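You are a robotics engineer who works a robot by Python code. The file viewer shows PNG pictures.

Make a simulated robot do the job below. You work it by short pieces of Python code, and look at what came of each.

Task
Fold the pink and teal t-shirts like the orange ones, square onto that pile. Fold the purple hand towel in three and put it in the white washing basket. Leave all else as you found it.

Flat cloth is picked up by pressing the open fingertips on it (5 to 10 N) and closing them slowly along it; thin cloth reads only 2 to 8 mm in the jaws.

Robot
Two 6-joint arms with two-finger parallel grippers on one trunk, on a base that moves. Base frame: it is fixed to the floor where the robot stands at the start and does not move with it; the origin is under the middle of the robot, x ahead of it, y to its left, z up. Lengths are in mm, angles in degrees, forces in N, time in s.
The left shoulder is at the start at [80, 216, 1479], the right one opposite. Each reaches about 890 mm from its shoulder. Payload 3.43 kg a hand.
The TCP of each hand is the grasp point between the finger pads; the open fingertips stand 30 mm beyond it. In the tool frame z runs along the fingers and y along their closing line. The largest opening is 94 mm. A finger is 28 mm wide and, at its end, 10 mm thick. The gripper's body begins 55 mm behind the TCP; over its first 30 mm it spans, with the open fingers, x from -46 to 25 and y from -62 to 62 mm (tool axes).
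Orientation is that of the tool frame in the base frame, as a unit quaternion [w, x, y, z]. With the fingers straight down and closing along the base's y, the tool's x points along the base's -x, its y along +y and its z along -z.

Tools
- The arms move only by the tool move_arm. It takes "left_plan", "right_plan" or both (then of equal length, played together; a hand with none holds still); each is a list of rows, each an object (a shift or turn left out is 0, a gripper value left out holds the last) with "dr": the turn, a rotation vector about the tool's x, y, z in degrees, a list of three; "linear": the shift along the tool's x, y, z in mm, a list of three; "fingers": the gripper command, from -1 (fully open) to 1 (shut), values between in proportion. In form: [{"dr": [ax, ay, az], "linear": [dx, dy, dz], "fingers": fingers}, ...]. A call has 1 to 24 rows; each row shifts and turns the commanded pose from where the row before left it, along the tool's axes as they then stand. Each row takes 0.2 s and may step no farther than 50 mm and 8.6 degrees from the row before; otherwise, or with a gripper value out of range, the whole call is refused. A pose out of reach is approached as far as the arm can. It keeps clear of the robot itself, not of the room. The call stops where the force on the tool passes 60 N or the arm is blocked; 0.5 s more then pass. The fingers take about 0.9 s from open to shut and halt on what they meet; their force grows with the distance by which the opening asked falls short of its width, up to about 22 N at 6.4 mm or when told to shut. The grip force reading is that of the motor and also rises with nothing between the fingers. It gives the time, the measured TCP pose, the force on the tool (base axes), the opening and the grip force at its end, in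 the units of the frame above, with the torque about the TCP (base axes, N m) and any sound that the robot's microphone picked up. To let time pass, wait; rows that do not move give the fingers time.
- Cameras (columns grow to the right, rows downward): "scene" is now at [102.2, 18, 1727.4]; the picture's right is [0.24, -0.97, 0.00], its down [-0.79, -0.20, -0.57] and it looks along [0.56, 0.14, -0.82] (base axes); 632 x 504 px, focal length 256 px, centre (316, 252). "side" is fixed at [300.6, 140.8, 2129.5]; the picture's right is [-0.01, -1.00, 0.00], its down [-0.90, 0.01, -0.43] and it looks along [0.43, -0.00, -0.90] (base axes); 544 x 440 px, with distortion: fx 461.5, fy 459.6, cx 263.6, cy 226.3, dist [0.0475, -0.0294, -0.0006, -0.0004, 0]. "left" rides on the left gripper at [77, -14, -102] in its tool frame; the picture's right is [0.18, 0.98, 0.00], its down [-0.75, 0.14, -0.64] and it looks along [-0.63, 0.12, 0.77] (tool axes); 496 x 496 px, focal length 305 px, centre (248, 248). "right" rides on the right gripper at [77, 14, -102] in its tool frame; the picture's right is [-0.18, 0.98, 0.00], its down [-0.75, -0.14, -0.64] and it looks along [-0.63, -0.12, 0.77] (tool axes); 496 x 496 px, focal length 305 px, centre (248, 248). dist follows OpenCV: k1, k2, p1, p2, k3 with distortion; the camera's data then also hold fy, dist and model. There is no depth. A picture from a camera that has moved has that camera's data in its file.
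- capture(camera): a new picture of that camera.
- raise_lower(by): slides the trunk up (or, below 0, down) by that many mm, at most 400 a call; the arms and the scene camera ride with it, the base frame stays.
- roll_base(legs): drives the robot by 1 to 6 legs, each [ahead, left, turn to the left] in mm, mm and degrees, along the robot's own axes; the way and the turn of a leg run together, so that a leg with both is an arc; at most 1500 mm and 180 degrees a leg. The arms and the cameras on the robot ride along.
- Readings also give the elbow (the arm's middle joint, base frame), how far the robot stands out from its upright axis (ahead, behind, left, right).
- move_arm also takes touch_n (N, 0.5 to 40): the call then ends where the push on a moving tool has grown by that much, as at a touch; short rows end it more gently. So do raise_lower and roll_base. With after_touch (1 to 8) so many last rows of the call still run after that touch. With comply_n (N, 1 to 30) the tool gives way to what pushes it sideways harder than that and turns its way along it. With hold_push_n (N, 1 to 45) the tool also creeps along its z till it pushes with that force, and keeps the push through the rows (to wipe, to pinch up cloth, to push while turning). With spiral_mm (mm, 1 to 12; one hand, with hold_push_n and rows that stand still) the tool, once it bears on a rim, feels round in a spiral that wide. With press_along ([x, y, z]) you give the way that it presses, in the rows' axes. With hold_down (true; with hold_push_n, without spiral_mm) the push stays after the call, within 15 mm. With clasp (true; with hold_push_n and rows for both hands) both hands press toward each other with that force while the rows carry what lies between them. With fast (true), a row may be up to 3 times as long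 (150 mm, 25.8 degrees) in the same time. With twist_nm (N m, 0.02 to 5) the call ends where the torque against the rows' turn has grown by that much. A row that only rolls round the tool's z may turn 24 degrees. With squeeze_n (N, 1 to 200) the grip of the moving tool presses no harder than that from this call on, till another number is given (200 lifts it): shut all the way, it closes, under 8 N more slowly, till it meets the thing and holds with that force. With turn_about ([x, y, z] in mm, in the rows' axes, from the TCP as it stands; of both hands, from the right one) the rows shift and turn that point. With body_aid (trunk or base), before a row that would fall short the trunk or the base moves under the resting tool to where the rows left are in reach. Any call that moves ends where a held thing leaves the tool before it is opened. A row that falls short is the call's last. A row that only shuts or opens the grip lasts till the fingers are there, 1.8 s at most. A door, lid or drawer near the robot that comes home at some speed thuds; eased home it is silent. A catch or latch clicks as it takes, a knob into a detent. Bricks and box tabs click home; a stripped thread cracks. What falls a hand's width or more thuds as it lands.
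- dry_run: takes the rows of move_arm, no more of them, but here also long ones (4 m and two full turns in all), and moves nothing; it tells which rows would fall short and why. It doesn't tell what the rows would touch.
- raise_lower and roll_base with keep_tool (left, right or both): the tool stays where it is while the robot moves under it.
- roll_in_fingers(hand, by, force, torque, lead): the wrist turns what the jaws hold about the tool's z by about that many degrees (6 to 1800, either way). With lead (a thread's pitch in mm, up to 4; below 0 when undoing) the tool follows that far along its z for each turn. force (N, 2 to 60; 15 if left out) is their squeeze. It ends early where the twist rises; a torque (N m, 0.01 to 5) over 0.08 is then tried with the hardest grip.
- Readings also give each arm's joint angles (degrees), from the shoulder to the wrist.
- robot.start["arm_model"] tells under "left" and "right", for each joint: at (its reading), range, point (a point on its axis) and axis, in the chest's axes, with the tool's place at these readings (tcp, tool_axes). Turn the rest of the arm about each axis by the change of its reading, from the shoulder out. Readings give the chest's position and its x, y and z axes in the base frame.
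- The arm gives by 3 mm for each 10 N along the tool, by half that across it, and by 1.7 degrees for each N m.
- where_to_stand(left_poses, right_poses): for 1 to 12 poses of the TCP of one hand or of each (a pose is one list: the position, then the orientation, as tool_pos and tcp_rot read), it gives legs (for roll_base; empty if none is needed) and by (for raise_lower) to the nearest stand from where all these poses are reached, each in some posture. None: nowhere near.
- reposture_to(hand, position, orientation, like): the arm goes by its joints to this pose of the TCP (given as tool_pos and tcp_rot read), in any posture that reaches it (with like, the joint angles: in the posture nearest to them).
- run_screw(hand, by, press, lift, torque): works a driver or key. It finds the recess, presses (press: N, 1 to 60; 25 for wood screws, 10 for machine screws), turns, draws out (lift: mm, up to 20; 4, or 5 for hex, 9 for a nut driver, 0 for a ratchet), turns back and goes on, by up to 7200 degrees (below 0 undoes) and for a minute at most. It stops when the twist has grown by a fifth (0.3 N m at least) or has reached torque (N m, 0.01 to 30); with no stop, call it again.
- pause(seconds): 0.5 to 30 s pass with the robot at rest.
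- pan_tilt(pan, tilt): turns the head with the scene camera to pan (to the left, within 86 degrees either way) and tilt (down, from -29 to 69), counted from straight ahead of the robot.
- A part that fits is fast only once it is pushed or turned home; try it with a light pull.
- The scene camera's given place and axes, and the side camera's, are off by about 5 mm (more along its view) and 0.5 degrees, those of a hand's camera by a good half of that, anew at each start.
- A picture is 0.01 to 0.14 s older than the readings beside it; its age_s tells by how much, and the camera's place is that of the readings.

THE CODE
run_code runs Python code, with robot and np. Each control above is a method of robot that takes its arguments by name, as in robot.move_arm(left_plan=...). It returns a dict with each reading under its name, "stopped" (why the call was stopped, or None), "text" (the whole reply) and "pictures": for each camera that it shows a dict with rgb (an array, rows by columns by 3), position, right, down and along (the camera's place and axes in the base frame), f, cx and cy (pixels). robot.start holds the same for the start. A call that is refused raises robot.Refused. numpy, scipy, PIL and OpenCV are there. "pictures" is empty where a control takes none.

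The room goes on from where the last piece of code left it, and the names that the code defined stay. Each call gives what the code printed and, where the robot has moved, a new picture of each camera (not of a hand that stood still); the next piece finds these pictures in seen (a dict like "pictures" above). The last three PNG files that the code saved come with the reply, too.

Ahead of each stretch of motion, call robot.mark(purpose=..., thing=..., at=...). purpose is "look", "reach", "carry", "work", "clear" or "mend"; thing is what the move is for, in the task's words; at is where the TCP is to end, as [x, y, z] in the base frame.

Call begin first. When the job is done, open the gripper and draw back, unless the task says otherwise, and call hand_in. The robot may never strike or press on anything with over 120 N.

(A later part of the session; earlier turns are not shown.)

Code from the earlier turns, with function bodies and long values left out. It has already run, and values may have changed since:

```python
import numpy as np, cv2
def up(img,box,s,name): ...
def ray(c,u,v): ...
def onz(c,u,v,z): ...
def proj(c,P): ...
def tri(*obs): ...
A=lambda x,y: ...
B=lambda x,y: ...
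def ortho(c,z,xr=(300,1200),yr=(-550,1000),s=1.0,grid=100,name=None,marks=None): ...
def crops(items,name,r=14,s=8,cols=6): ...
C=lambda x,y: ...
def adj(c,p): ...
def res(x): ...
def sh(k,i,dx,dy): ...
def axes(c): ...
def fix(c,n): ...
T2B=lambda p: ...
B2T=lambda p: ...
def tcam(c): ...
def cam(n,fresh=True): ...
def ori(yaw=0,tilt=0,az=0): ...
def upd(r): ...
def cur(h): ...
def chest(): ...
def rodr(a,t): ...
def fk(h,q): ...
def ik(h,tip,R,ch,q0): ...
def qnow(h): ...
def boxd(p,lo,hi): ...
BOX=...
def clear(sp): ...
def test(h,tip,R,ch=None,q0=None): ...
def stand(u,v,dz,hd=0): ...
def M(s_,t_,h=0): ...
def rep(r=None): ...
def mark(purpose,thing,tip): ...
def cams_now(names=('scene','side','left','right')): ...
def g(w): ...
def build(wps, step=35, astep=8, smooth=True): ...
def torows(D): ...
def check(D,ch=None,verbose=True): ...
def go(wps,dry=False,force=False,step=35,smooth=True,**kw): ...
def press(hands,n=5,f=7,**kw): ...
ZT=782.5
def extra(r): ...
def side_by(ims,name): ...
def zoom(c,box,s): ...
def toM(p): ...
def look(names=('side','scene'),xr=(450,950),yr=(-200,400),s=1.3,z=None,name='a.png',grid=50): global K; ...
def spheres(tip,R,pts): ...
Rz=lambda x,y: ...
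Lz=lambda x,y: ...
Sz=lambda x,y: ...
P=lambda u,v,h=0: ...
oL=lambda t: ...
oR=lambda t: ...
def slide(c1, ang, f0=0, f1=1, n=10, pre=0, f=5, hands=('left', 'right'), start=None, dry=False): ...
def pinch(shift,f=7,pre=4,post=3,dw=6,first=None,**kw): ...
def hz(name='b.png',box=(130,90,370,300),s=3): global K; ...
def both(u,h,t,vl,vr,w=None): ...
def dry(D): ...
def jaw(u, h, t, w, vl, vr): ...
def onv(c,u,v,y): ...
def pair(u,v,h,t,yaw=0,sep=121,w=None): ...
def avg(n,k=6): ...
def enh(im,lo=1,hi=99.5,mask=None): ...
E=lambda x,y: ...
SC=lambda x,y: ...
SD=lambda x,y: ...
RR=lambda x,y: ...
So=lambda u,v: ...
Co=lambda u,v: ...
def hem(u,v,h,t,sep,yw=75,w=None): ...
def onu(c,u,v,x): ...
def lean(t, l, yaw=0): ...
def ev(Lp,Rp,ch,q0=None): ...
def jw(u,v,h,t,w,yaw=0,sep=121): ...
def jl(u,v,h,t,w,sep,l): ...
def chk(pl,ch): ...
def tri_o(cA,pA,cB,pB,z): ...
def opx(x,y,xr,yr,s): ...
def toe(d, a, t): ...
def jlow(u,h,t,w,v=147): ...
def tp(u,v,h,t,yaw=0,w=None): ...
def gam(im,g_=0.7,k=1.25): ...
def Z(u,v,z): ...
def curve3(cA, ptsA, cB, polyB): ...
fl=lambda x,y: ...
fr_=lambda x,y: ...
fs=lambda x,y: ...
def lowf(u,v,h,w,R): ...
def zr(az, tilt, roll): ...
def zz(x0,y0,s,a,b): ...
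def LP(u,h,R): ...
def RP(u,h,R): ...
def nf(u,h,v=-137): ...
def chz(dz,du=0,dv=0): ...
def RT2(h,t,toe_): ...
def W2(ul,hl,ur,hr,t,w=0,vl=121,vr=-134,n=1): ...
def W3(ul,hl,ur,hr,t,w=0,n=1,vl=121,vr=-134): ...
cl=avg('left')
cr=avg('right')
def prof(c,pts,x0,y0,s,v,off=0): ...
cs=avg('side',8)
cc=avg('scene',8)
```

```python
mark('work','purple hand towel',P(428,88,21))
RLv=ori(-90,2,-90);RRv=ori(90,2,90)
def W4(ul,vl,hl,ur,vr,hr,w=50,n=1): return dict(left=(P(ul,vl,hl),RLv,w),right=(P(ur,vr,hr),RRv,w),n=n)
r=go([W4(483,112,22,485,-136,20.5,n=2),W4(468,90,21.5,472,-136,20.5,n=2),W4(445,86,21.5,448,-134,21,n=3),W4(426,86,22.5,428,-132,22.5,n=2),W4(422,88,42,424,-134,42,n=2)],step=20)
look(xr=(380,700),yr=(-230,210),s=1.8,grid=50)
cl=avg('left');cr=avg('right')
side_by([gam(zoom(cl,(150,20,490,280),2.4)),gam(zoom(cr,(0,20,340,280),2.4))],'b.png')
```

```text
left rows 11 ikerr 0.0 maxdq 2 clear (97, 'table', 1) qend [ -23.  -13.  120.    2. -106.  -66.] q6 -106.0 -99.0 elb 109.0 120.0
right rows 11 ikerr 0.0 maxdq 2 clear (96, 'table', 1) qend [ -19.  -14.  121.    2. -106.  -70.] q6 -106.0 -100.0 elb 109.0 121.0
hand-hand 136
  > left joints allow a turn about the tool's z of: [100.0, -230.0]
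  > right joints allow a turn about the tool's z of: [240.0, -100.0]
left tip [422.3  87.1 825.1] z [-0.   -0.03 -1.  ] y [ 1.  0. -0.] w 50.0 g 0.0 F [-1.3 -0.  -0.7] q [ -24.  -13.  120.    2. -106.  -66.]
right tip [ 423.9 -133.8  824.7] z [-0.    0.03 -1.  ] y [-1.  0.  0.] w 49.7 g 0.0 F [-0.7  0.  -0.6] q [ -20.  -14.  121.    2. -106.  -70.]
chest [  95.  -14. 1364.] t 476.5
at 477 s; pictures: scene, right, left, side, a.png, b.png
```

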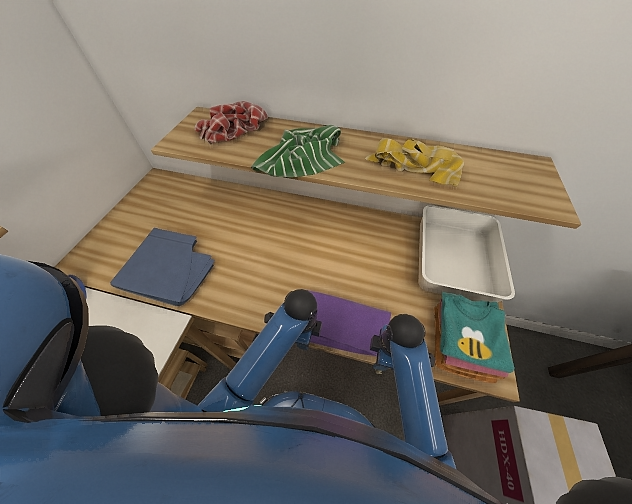

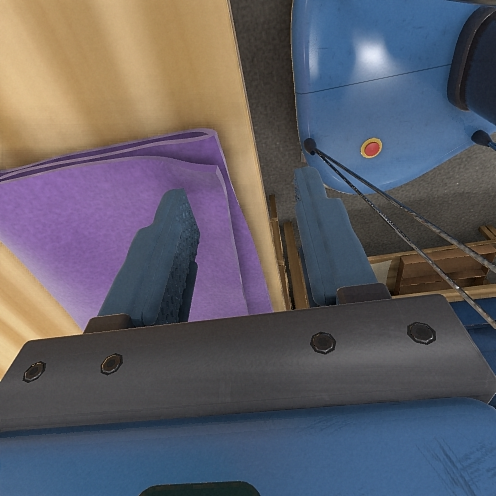

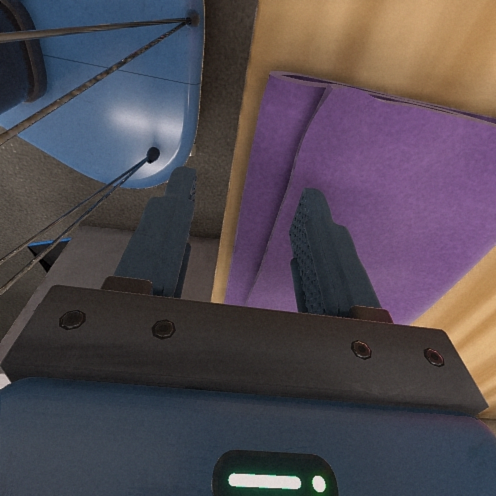

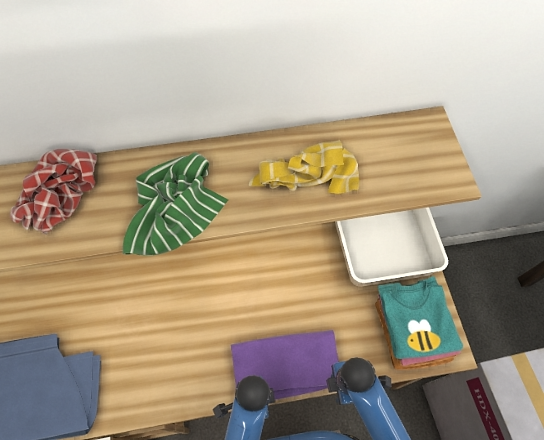

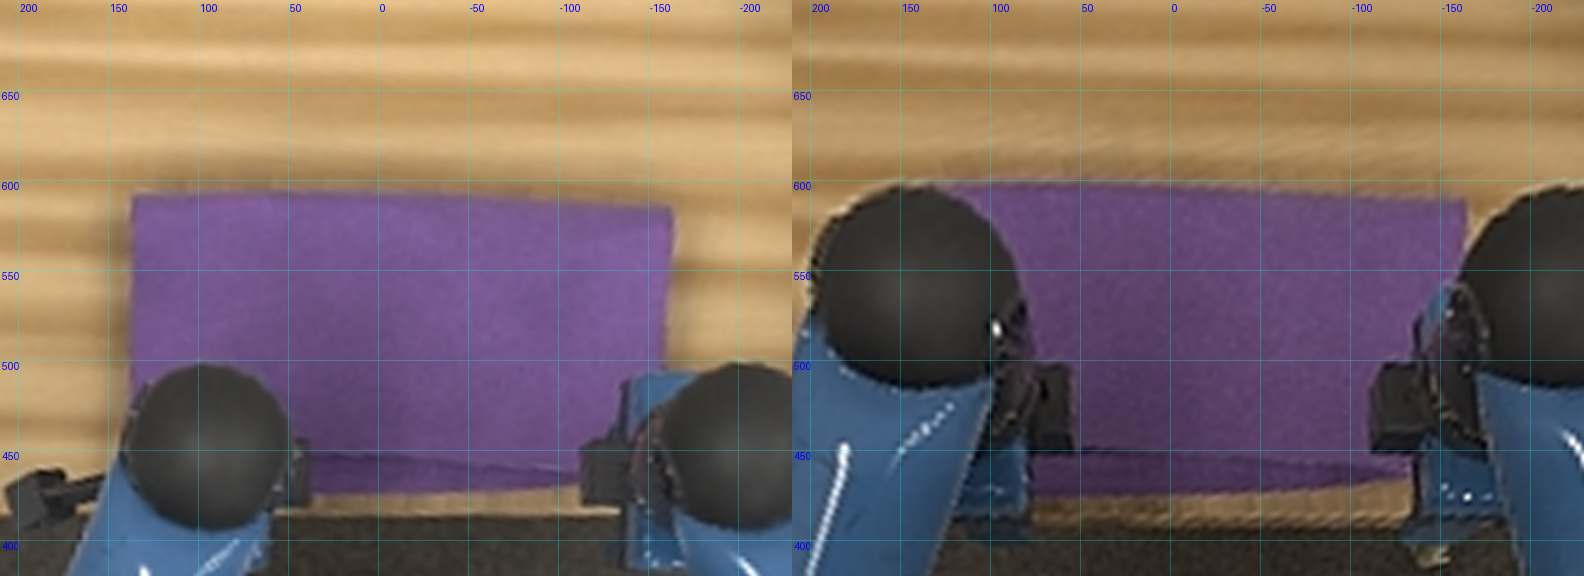

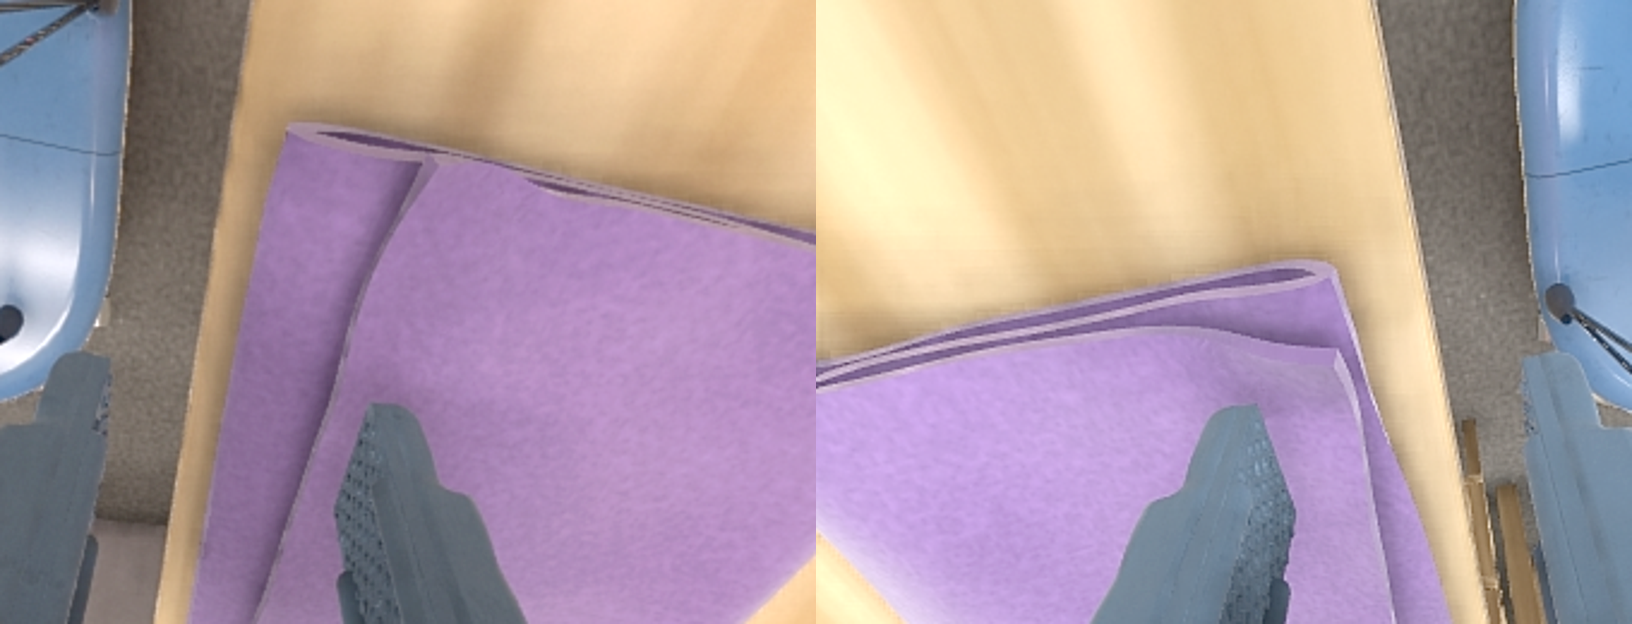

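```python
mark('reach','folded purple hand towel',P(507,-121,24))
R00=ori(0,0,0)
RLr=ori(-75,45,-10)
wps=[dict(right=(P(465,-128,55),ori(48,2,60),52),left=(P(455,150,130),ori(-85,22,-20),50)),
     dict(right=(P(503,-121,40),ori(6,0,0),54),left=(P(500,200,230),ori(-78,42,-12),50)),
     dict(right=(P(507,-121,25),R00,54),left=(P(510,210,255),RLr,50),n=2)]
r=go(wps,step=30)
look(xr=(380,700),yr=(-230,210),s=1.8,grid=50,z=ZT+14)
cr=avg('right');side_by([gam(zoom(cr,(60,40,420,320),3))],'b.png')
```

```text
left rows 14 ikerr 43.2 maxdq 4 clear (118, 'table', 0) qend [ 12. -18. 147.  16. -91. -81.] q6 -106.0 -90.0 elb 120.0 147.0
right rows 14 ikerr 0.0 maxdq 7 clear (100, 'table', 14) qend [ -18.   -1.  105.    0. -104.   18.] q6 -108.0 -104.0 elb 105.0 121.0
hand-hand 137
Traceback (most recent call last):
  File "code206", line 7, in <module>
    r=go(wps,step=30)
  File "code9", line 56, in go
    if not(ok or force): raise RuntimeError('check failed')
                         ^^^^^^^^^^^^^^^^^^^^^^^^^^^^^^^^^^
RuntimeError: check failed
at 477 s; pictures: none, as the robot has not moved
```

```python
RLr=ori(-80,42,-25)
wps=[dict(right=(P(465,-128,55),ori(48,2,60),52),left=(P(480,135,110),ori(-87,18,-30),50)),
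     dict(right=(P(503,-121,40),ori(6,0,0),54),left=(P(550,180,200),ori(-82,37,-26),50)),
     dict(right=(P(507,-121,25),R00,54),left=(P(565,190,225),RLr,50),n=2)]
r=go(wps,step=30)
look(xr=(380,700),yr=(-230,210),s=1.8,grid=50,z=ZT+14)
cr=avg('right');side_by([gam(zoom(cr,(60,40,420,320),3))],'b.png')
```

```text
left rows 14 ikerr 0.0 maxdq 3 clear (118, 'table', 0) qend [ 12.  -7. 139.  24. -95. -82.] q6 -106.0 -95.0 elb 120.0 139.0
right rows 14 ikerr 0.0 maxdq 7 clear (100, 'table', 14) qend [ -18.   -1.  105.    0. -104.   18.] q6 -108.0 -104.0 elb 105.0 121.0
hand-hand 137
  > left joints allow a turn about the tool's z of: [90.0, -250.0]
  > right joints allow a turn about the tool's z of: [150.0, -190.0]
left tip [ 565.1  190.4 1007.2] z [ 0.6  -0.28 -0.75] y [0.8  0.26 0.55] w 50.0 g 0.0 F [-1.9  1.7 -0.6] q [ 12.  -7. 139.  24. -96. -82.]
right tip [ 508.  -120.6  807.1] z [-0.  0. -1.] y [0. 1. 0.] w 52.5 g 0.1 F [0.2 0.3 1.5] q [ -18.   -1.  105.    0. -104.   18.]
chest [  96.  -14. 1364.] t 479.7
at 480 s; pictures: scene, right, left, side, a.png, b.png
```

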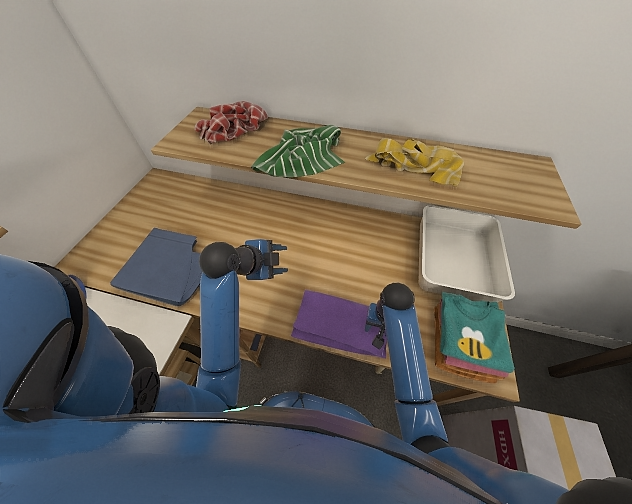

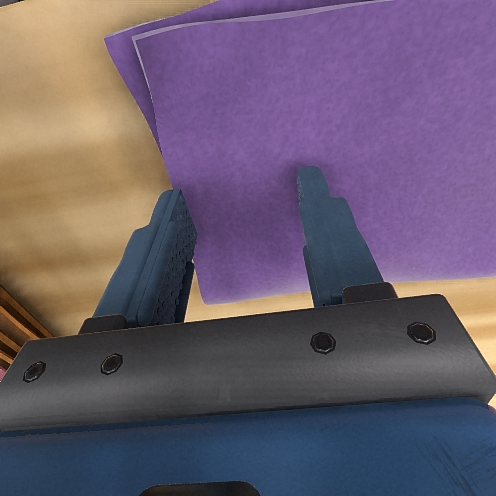

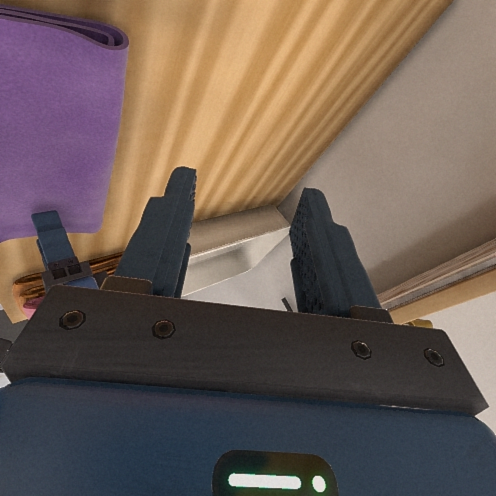

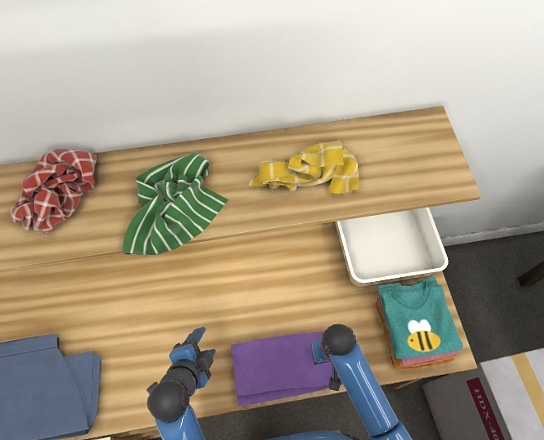

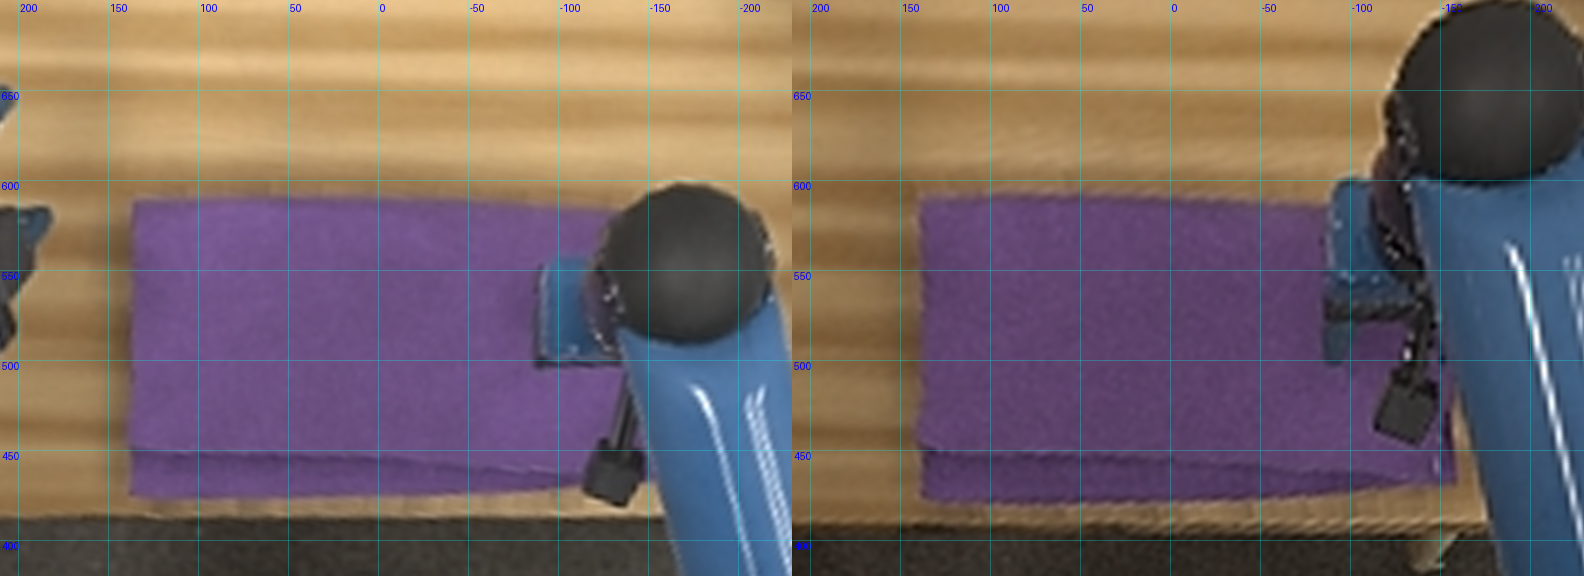

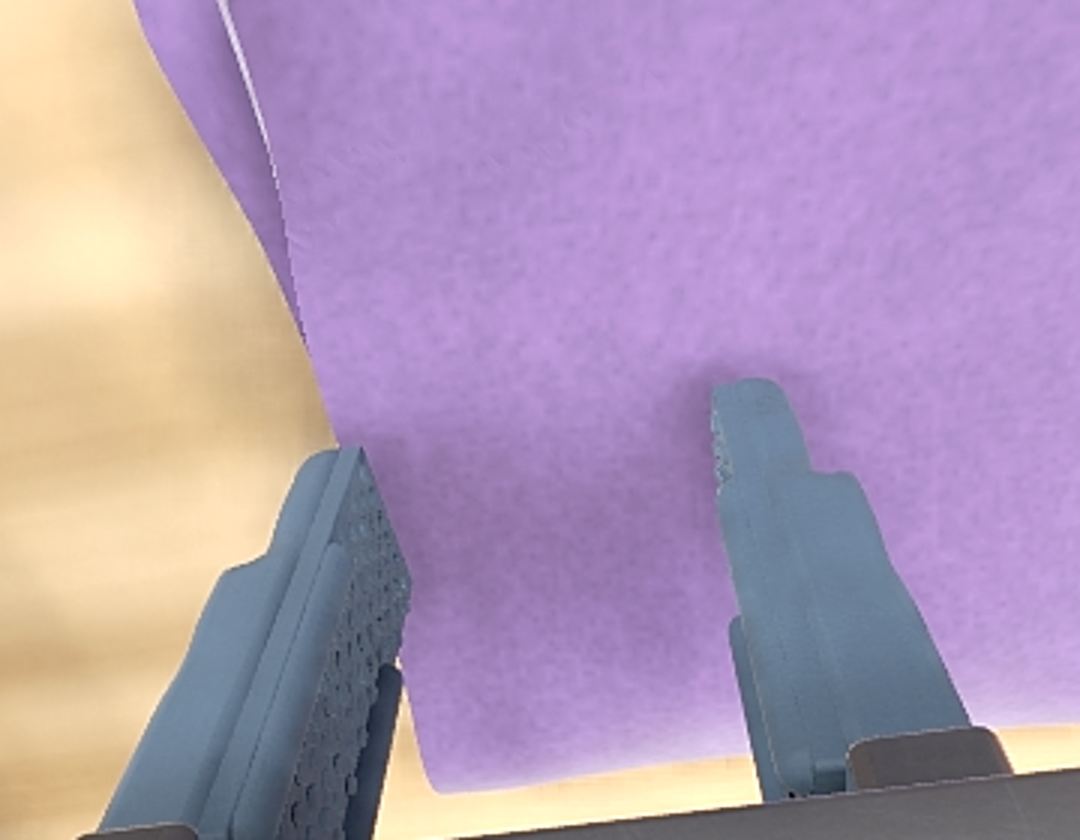

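```python
for a,b in((300,320),(338,440),(402,670),(432,785)):
    print([ (onz(cr,*zz(60,40,3,a,b),ZT+h)-[0,0,ZT]).round(1).tolist() for h in(13,18)])
p,R=cur('right')
for x in(14,-14):
    e=p+R.apply([x,-26.2,0]);print('pad tip corner',(e-[0,0,ZT]).round(1),((proj(cr,e)[0]-[60,40])*3).round())
cc=avg('scene',8);cs=avg('side',8)
side_by([gam(zoom(cc,(400,185,540,325),6)),gam(zoom(cs,(320,190,460,330),6))],'a.png')
```

```text
[[478.1, -156.8, 13.0], [476.4, -155.0, 18.0]]
[[499.4, -158.2, 13.0], [497.0, -156.3, 18.0]]
[[553.5, -163.4, 13.0], [549.2, -161.4, 18.0]]
[[590.3, -167.5, 13.0], [584.7, -165.3, 18.0]]
pad tip corner [ 493.9 -146.7   24.6] [380. 431.]
pad tip corner [ 521.9 -146.8   24.5] [429. 571.]
at 480 s; pictures: a.png
```

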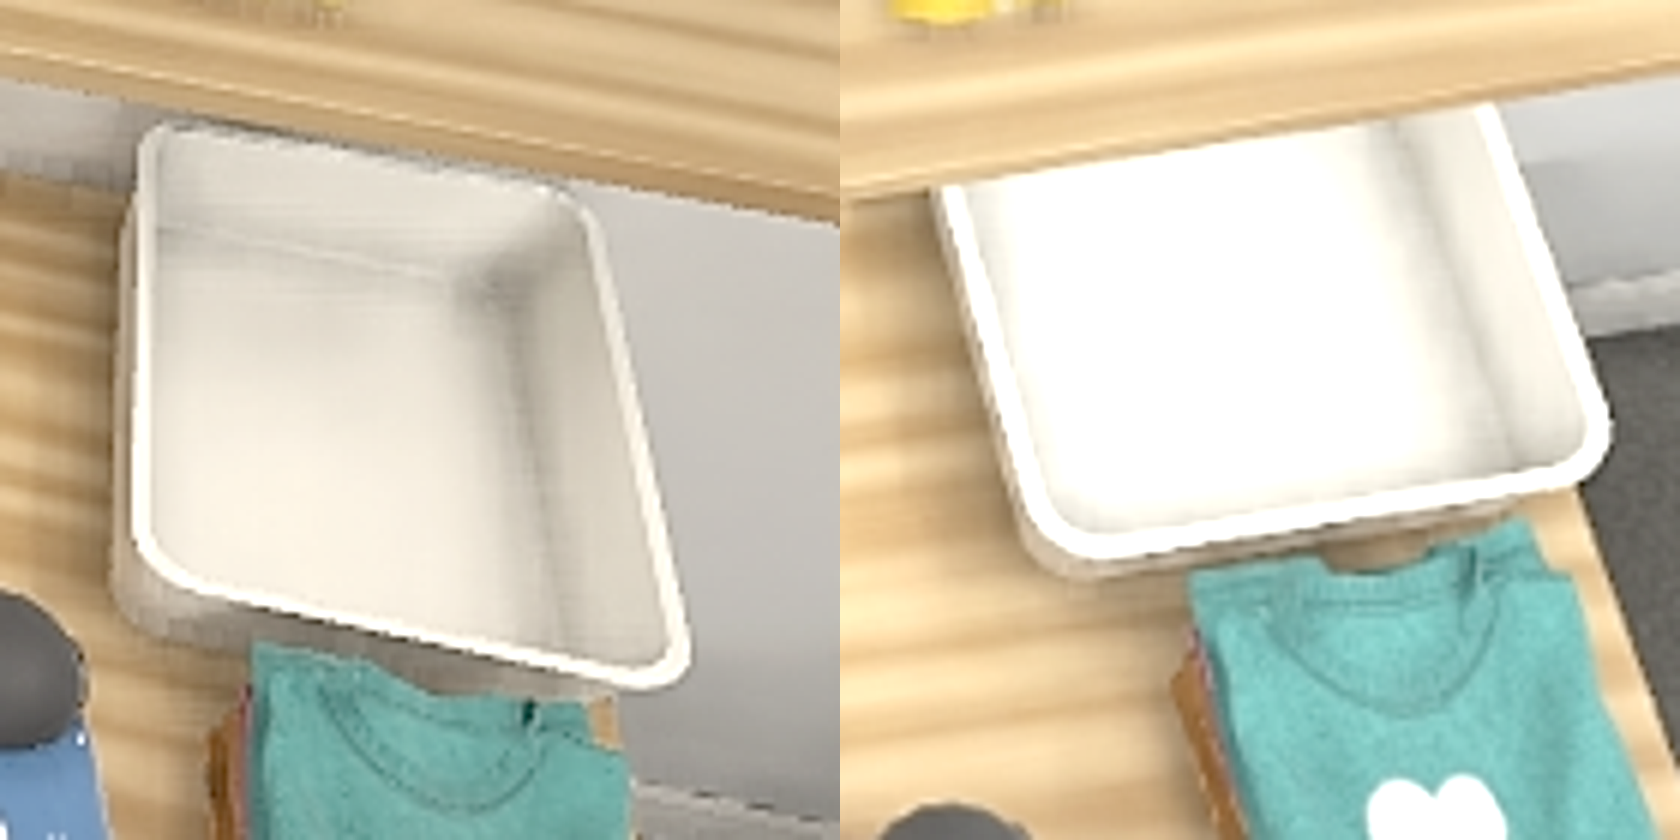

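```python
mark('work','folded purple hand towel',P(508,-101,8))
r=go([dict(right=(P(508,-121,13.5),R00,54),n=2)])
r=pinch({'right':[0,20]},f=8,pre=6,post=5,first={'right':[0,0,-2]})
cr=avg('right');cl=avg('left');side_by([gam(zoom(cr,(60,0,420,320),2.6)),gam(zoom(cl,(0,120,160,300),4))],'b.png')
look(xr=(380,700),yr=(-230,210),s=1.8,grid=50,z=ZT+14)
```

```text
right rows 2 ikerr 0.0 maxdq 1 clear (88, 'table', 2) qend [ -18.   -1.  103.    0. -102.   18.] q6 -104.0 -102.0 elb 103.0 105.0
hand-hand 243
  > right joints allow a turn about the tool's z of: [150.0, -190.0]
left tip [ 564.9  190.3 1006.6] z [ 0.6  -0.28 -0.75] y [0.8  0.26 0.55] w 50.0 g 0.1 F [-1.9  1.7 -0.8] q [ 12.  -7. 139.  24. -96. -82.]
right tip [ 507.4 -121.4  795.9] z [-0.   -0.01 -1.  ] y [-0.01  1.   -0.01] w 52.5 g 0.1 F [-0.7 -0.3  0.9] q [ -18.   -1.  103.   -0. -102.   18.]
chest [  96.  -14. 1364.] t 480.4
  > left_mean force: [-1.61, 0.94, -0.81]
  > right_mean force: [-0.53, -1.72, 8.14]
left tip [ 564.2  190.4 1007. ] z [ 0.6  -0.28 -0.75] y [0.8  0.26 0.55] w 50.0 g 0.0 F [-1.4  1.2 -0.8] q [ 12.  -7. 139.  24. -96. -82.]
right tip [ 508.1 -101.2  790.7] z [ 0.   -0.01 -1.  ] y [-0.01  1.   -0.01] w 17.5 g 9.5 F [-1.8 -0.3  8.1] q [ -21.    0.  101.   -0. -101.   21.]
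chest [  95.  -14. 1364.] t 484.6
at 485 s; pictures: scene, right, side, b.png, a.png
```

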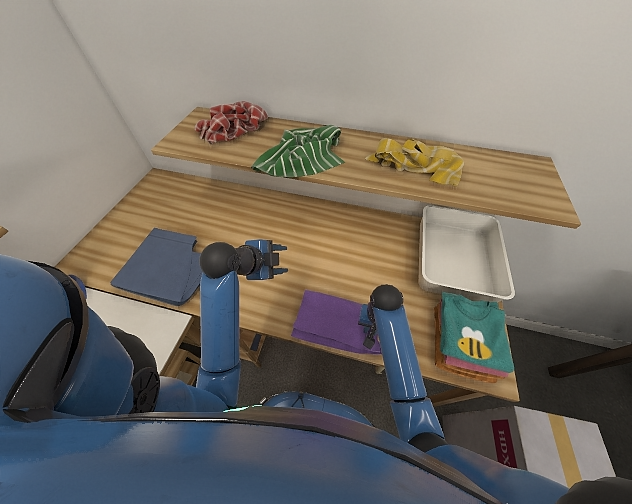

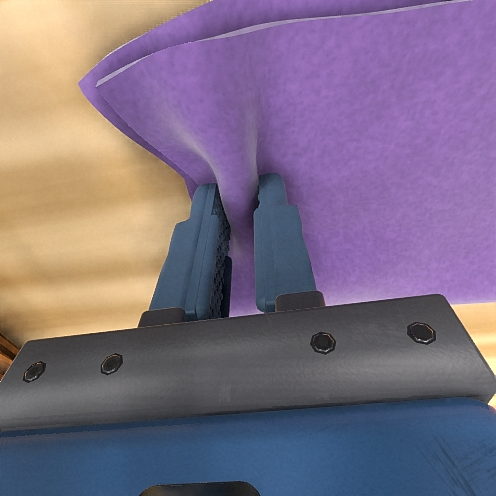

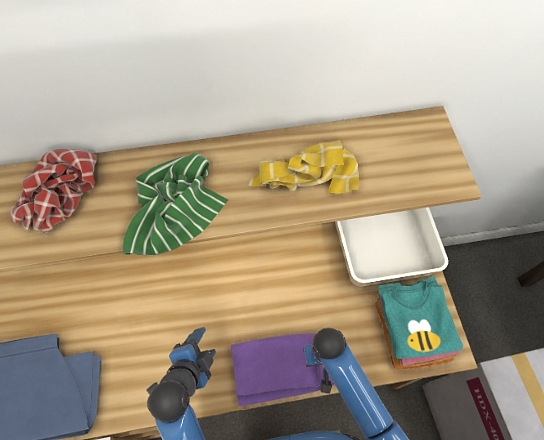

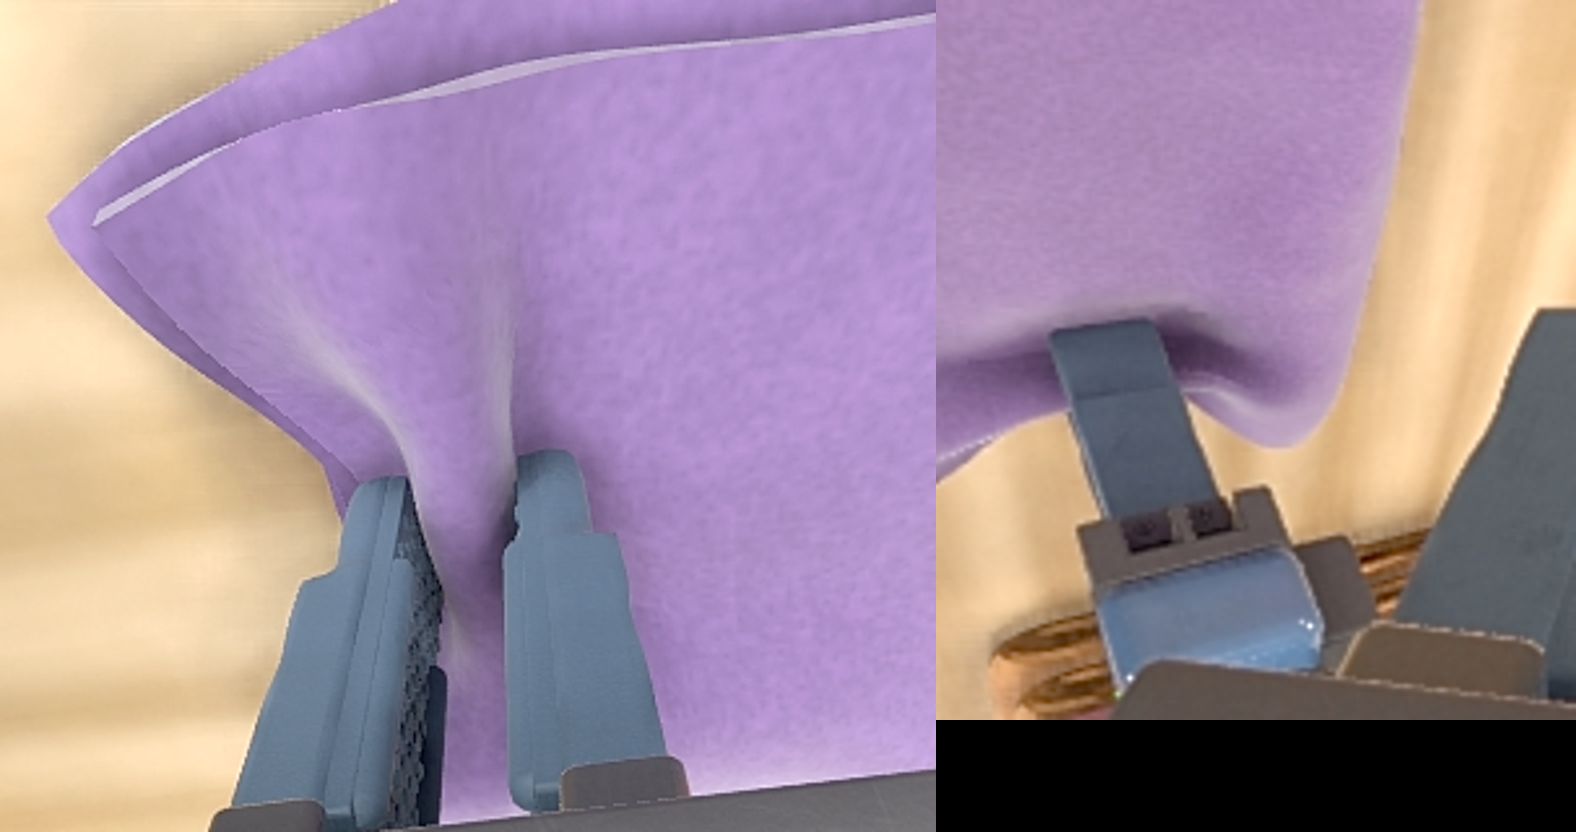

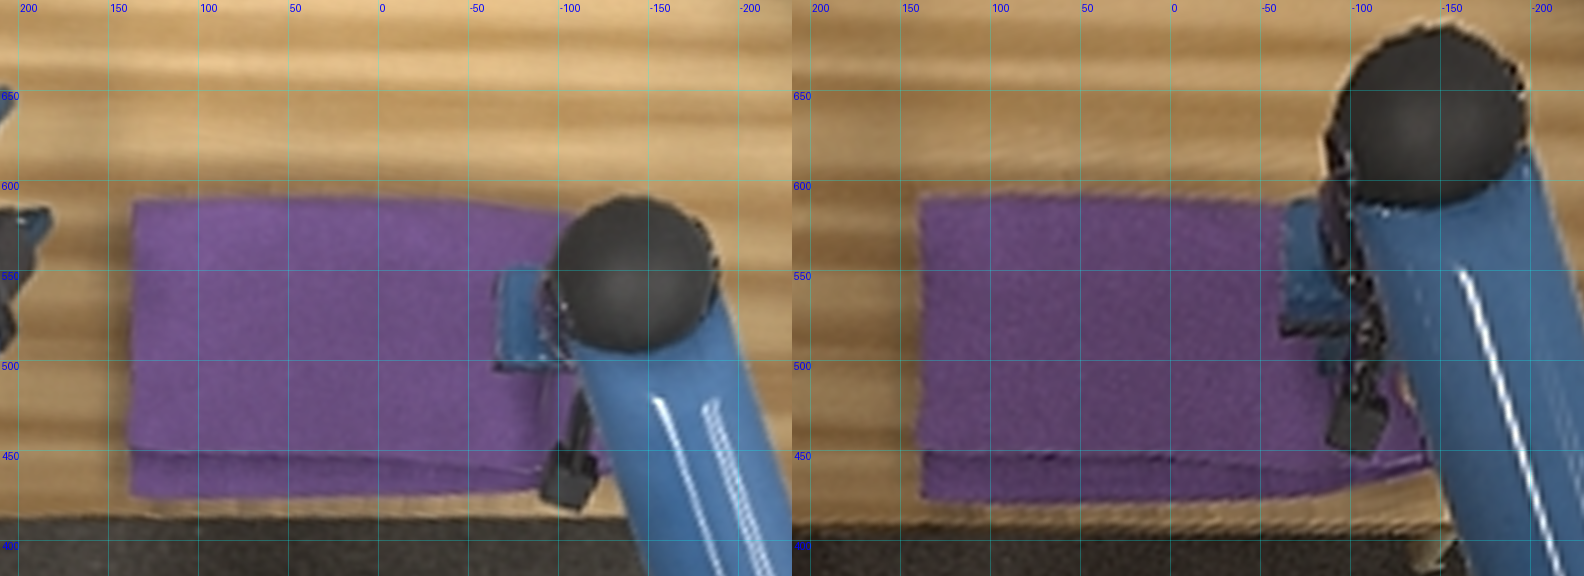

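```python
def sc(a,b,h): return (onz(cc,*zz(400,185,6,a,b),ZT+h)-[0,0,ZT]).round()[:2].astype(int).tolist()
def sd(a,b,h): return (onz(cs,*zz(320,190,6,a-840,b),ZT+h)-[0,0,ZT]).round()[:2].astype(int).tolist()
print('rim outer L',sc(138,170,100),sc(132,520,100),'near',sc(210,601,100),sc(630,686,100),'R',sc(686,645,100),sc(603,225,100),'far',sc(180,126,100),sc(545,186,100))
print('rim inner L',sc(156,170,100),sc(150,520,100),'near',sc(210,582,100),sc(630,665,100),'R',sc(666,645,100),sc(588,230,100))
print('floor far',sc(175,236,5),sc(440,278,5),'floor R',sc(516,340,5),sc(560,630,5))
print('side rim outer L',sd(945,200,100),sd(1025,505,100),'near',sd(1110,558,100),sd(1560,486,100),'R',sd(1606,410,100),sd(1497,115,100))
print('side rim inner L',sd(968,195,100),sd(1048,495,100),'near',sd(1110,534,100),sd(1555,463,100),'R',sd(1583,412,100))
print('side floor R',sd(1400,135,5),sd(1515,440,5))
BOX0=dict(BOX)
BOX.pop('basket')
BOX.update(bnear=([682,-522,782.5],[697,-230,883.5]),bfar=([1027,-522,782.5],[1042,-230,883.5]),bleft=([682,-245,782.5],[1042,-230,883.5]),bright=([682,-522,782.5],[1042,-507,883.5]),pile=([455,-490,782.5],[675,-290,890]))
c0=chest()
for (du,dv,dz) in((55,-150,-100),(55,-150,-170),(30,-150,-170),(0,-150,-170),(55,-100,-170)):
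    ch=chz(dz,du,dv);print('---',ch[0].round())
    q=np.array([0,0,120,0,-70,-90.])
    for u,h,t in((720,385,60),(725,255,55),(790,190,50),(860,120,42),(930,55,35),(958,22,30),(1000,30,35)):
        R=ori(90,t,0);q,e,pts=ik('right',P(u,-376,h),R,ch,q);print(u,h,t,q.round(0),round(e,1),clear(spheres(P(u,-376,h),R,pts)),'elbow',(pts[2]-[0,0,ZT]).round())
```

```text
rim outer L [984, -229] [711, -231] near [670, -272] [675, -482] R [708, -515] [1011, -516] far [1033, -255] [1038, -485]
rim inner L [987, -240] [714, -241] near [682, -272] [688, -484] R [705, -505] [1004, -507]
floor far [1027, -286] [1035, -466] floor R [990, -511] [765, -511]
side rim outer L [877, -231] [713, -231] near [681, -264] [681, -484] R [715, -519] [878, -518]
side rim inner L [878, -244] [716, -243] near [692, -267] [693, -486] R [716, -508]
side floor R [918, -509] [737, -514]
--- [ 150. -164. 1264.]
720 385 60 [  -1.   31.  143.   -1. -114.  -90.] 0.0 (35, 'pile') elbow [ 448. -377.  190.]
725 255 55 [ -1.  12. 138.  -1. -95. -90.] 0.0 (60, 'pile') elbow [ 340. -378.  134.]
790 190 50 [ -0.  15. 120.  -0. -85. -90.] 0.0 (21, 'shelf') elbow [ 360. -378.  142.]
860 120 42 [ -0.  24.  97.  -0. -79. -90.] 0.0 (25, 'pile') elbow [ 410. -378.  165.]
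930 55 35 [ -0.  37.  66.  -0. -68. -90.] 0.0 (32, 'shelf') elbow [ 477. -378.  214.]
958 22 30 [ -0.  48.  42.  -0. -59. -90.] 0.0 (40, 'bright') elbow [ 523. -378.  266.]
1000 30 35 [ -0.  62.  12.  -0. -39. -89.] 1.8 (19, 'shelf') elbow [ 567. -378.  344.]
--- [ 150. -164. 1194.]
720 385 60 [  -1.   45.  142.   -1. -115.  -90.] 60.1 (29, 'pile') elbow [ 514. -376.  184.]
725 255 55 [  -1.   24.  140.   -1. -109.  -90.] 0.0 (-4, 'pile') elbow [ 409. -377.   95.]
790 190 50 [ -0.  23. 124.  -0. -97. -90.] 0.0 (-17, 'pile') elbow [ 407. -378.   94.]
860 120 42 [ -0.  29. 102.  -0. -89. -90.] 0.0 (-31, 'pile') elbow [ 439. -378.  114.]
930 55 35 [ -0.  39.  74.  -0. -78. -90.] 0.0 (0, 'pile') elbow [ 489. -378.  155.]
958 22 30 [ -0.  47.  55.  -0. -72. -90.] 0.0 (39, 'pile') elbow [ 522. -378.  194.]
1000 30 35 [ -0.  54.  41.  -0. -60. -90.] 0.0 (35, 'bfar') elbow [ 545. -378.  230.]
--- [ 125. -164. 1194.]
720 385 60 [  -1.   45.  137.   -1. -115.  -90.] 35.3 (29, 'pile') elbow [ 489. -376.  184.]
725 255 55 [  -0.   26.  136.   -1. -106.  -90.] 0.0 (8, 'pile') elbow [ 395. -378.  101.]
790 190 50 [ -0.  26. 119.  -0. -95. -90.] 0.0 (-7, 'pile') elbow [ 397. -378.  102.]
860 120 42 [ -0.  32.  96.  -0. -86. -90.] 0.0 (-18, 'pile') elbow [ 431. -378.  126.]
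930 55 35 [ -0.  44.  65.  -0. -74. -90.] 0.0 (21, 'pile') elbow [ 483. -378.  177.]
958 22 30 [ -0.  54.  42.  -0. -66. -90.] 0.0 (40, 'bright') elbow [ 521. -378.  230.]
1000 30 35 [ -0.  67.  14.  -0. -46. -90.] 2.3 (29, 'shelf') elbow [ 556. -378.  316.]
--- [  95. -164. 1194.]
720 385 60 [  -0.   46.  131.   -1. -115.  -90.] 9.3 (32, 'pile') elbow [ 462. -377.  187.]
725 255 55 [  -0.   28.  130.   -0. -103.  -90.] 0.0 (23, 'pile') elbow [ 378. -378.  110.]
790 190 50 [ -0.  29. 113.  -0. -92. -90.] 0.0 (7, 'pile') elbow [ 385. -378.  114.]
860 120 42 [ -0.  37.  88.  -0. -83. -90.] 0.0 (1, 'pile') elbow [ 421. -378.  143.]
930 55 35 [ -0.  50.  53.  -0. -69. -90.] 0.0 (32, 'shelf') elbow [ 478. -378.  209.]
958 22 30 [ -0.  66.  18.  -0. -53. -90.] 8.2 (32, 'shelf') elbow [ 532. -378.  340.]
1000 30 35 [ -0.  66.  18.  -0. -47. -90.] 31.3 (31, 'shelf') elbow [ 533. -378.  342.]
--- [ 150. -114. 1194.]
720 385 60 [   9.   45.  141.   10. -115.  -89.] 55.6 (29, 'pile') elbow [ 511. -376.  184.]
725 255 55 [   9.   24.  140.    8. -109.  -93.] 0.0 (-3, 'pile') elbow [ 409. -357.   96.]
790 190 50 [  7.  24. 123.   5. -97. -94.] 0.0 (-17, 'pile') elbow [ 408. -351.   95.]
860 120 42 [  6.  29. 101.   4. -89. -94.] 0.0 (-31, 'pile') elbow [ 440. -350.  115.]
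930 55 35 [  5.  40.  73.   3. -78. -94.] 0.0 (1, 'pile') elbow [ 489. -351.  157.]
958 22 30 [  4.  48.  54.   2. -72. -94.] 0.0 (40, 'bright') elbow [ 523. -352.  196.]
1000 30 35 [  4.  55.  40.   3. -60. -95.] 0.0 (35, 'bfar') elbow [ 546. -353.  233.]
at 485 s; pictures: none, as the robot has not moved
```

```python
mark('carry','folded purple hand towel',P(525,-88,120))
w1=[dict(right=(P(509,-100,30),ori(2,3,-70),0),n=2),dict(right=(P(525,-88,120),ori(14,22,-45),0))]
w2=[dict(right=(P(580,-105,255),ori(50,45,-22),0)),dict(right=(P(662,-226,378),ori(90,60,0),0))]
D=go(w1+w2,dry=True,step=25)
r=go(w1,step=25)
cr=avg('right');cl=avg('left');side_by([gam(zoom(cr,(0,0,496,330),2)),gam(zoom(cl,(0,0,200,330),2.6))],'b.png')
```

```text
right rows 20 ikerr 0.0 maxdq 8 clear (83, 'table', 0) qend [ -1.  10. 142.  -1. -92. -90.] q6 -113.0 -92.0 elb 101.0 142.0
hand-hand 149
right rows 6 ikerr 0.0 maxdq 5 clear (83, 'table', 0) qend [ -35.    3.  115.  -23. -112.   11.] q6 -112.0 -101.0 elb 101.0 115.0
hand-hand 149
  > right joints allow a turn about the tool's z of: [160.0, -180.0]
left tip [ 564.6  190.2 1006.8] z [ 0.6  -0.28 -0.75] y [0.8  0.26 0.55] w 50.0 g 0.0 F [-1.6  1.  -0.1] q [ 12.  -7. 139.  24. -96. -82.]
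right tip [524.1 -89.  900. ] z [ 0.26 -0.26 -0.93] y [-0.2   0.93 -0.32] w 15.0 g 10.6 F [-0.7  0.9 -0.2] q [ -35.    2.  115.  -23. -112.   12.]
chest [  96.  -14. 1364.] t 486.3
at 487 s; pictures: scene, right, side, b.png
```

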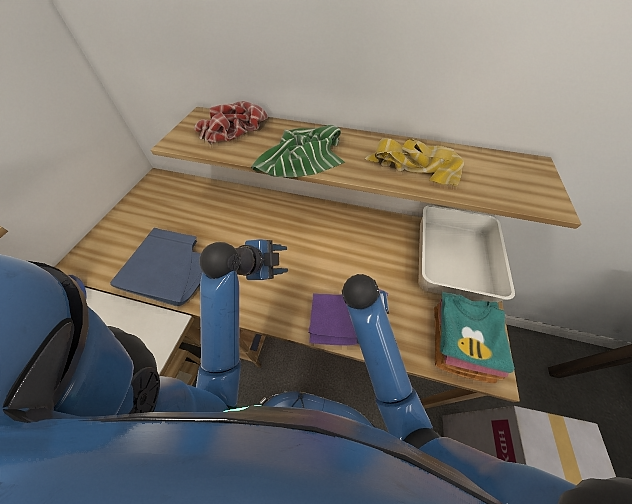

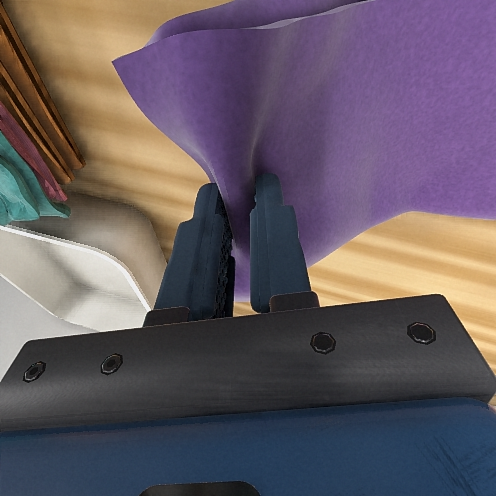

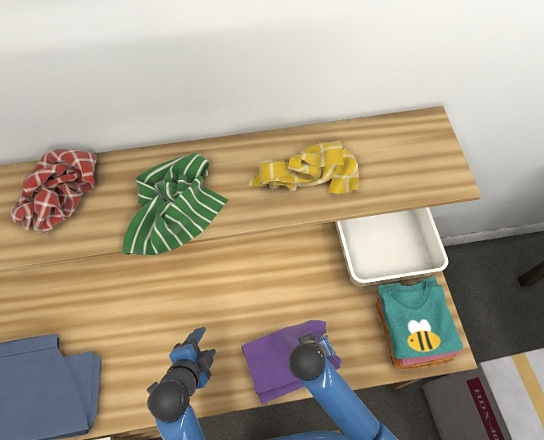

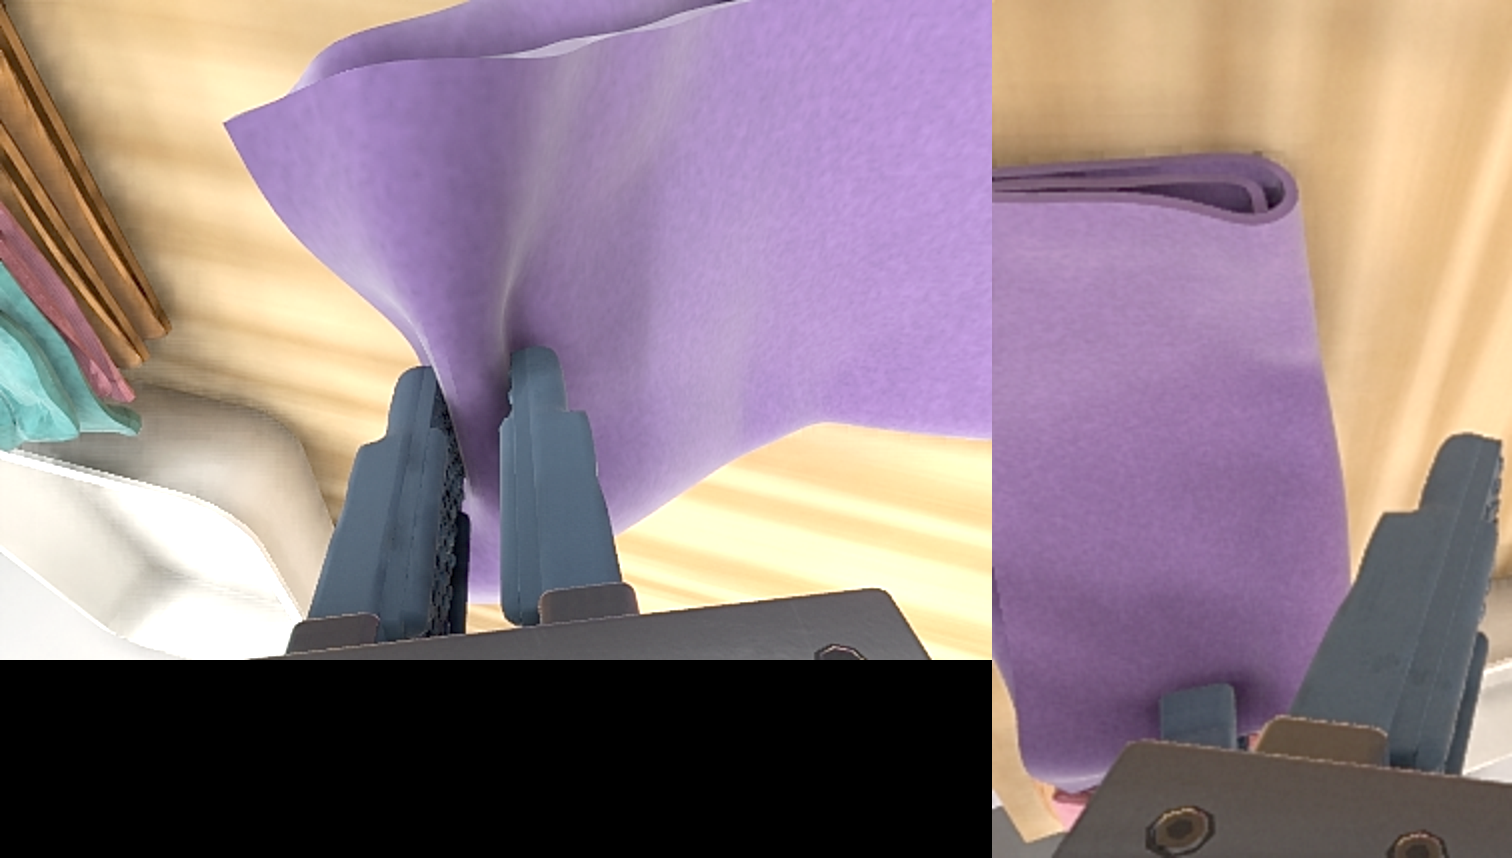

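```python
mark('carry','folded purple hand towel',P(662,-226,378))
w2=[dict(right=(P(560,-80,245),ori(45,45,-25),0)),dict(right=(P(615,-135,340),ori(75,56,-8),0)),dict(right=(P(655,-215,376),ori(90,60,0),0)),dict(right=(P(660,-226,378),ori(90,60,0),0),n=2)]
r=go(w2,step=24)
K=cams_now()
side_by([gam(zoom(K['side'],(270,220,430,380),4)),gam(zoom(K['scene'],(330,190,490,350),4))],'a.png')
side_by([gam(zoom(K['right'],(0,0,496,330),1.8)),gam(zoom(K['left'],(0,0,496,496),1.5))],'b.png')
```

```text
right rows 19 ikerr 0.0 maxdq 7 clear (172, 'table', 0) qend [ -1.  10. 142.  -1. -92. -90.] q6 -113.0 -92.0 elb 115.0 143.0
hand-hand 138
  > right joints allow a turn about the tool's z of: [260.0, -80.0]
left tip [ 564.8  190.2 1006.6] z [ 0.6  -0.28 -0.75] y [0.8  0.26 0.55] w 50.0 g 0.1 F [-1.8  0.9  0. ] q [ 12.  -7. 139.  24. -96. -82.]
right tip [ 660.3 -225.5 1160.3] z [ 0.87 -0.   -0.5 ] y [-0.5  -0.   -0.87] w 14.0 g 10.3 F [-1.6  0.6  0.3] q [ -1.  10. 142.  -1. -92. -90.]
chest [  96.  -14. 1364.] t 490.8
at 491 s; pictures: scene, right, side, a.png, b.png
```

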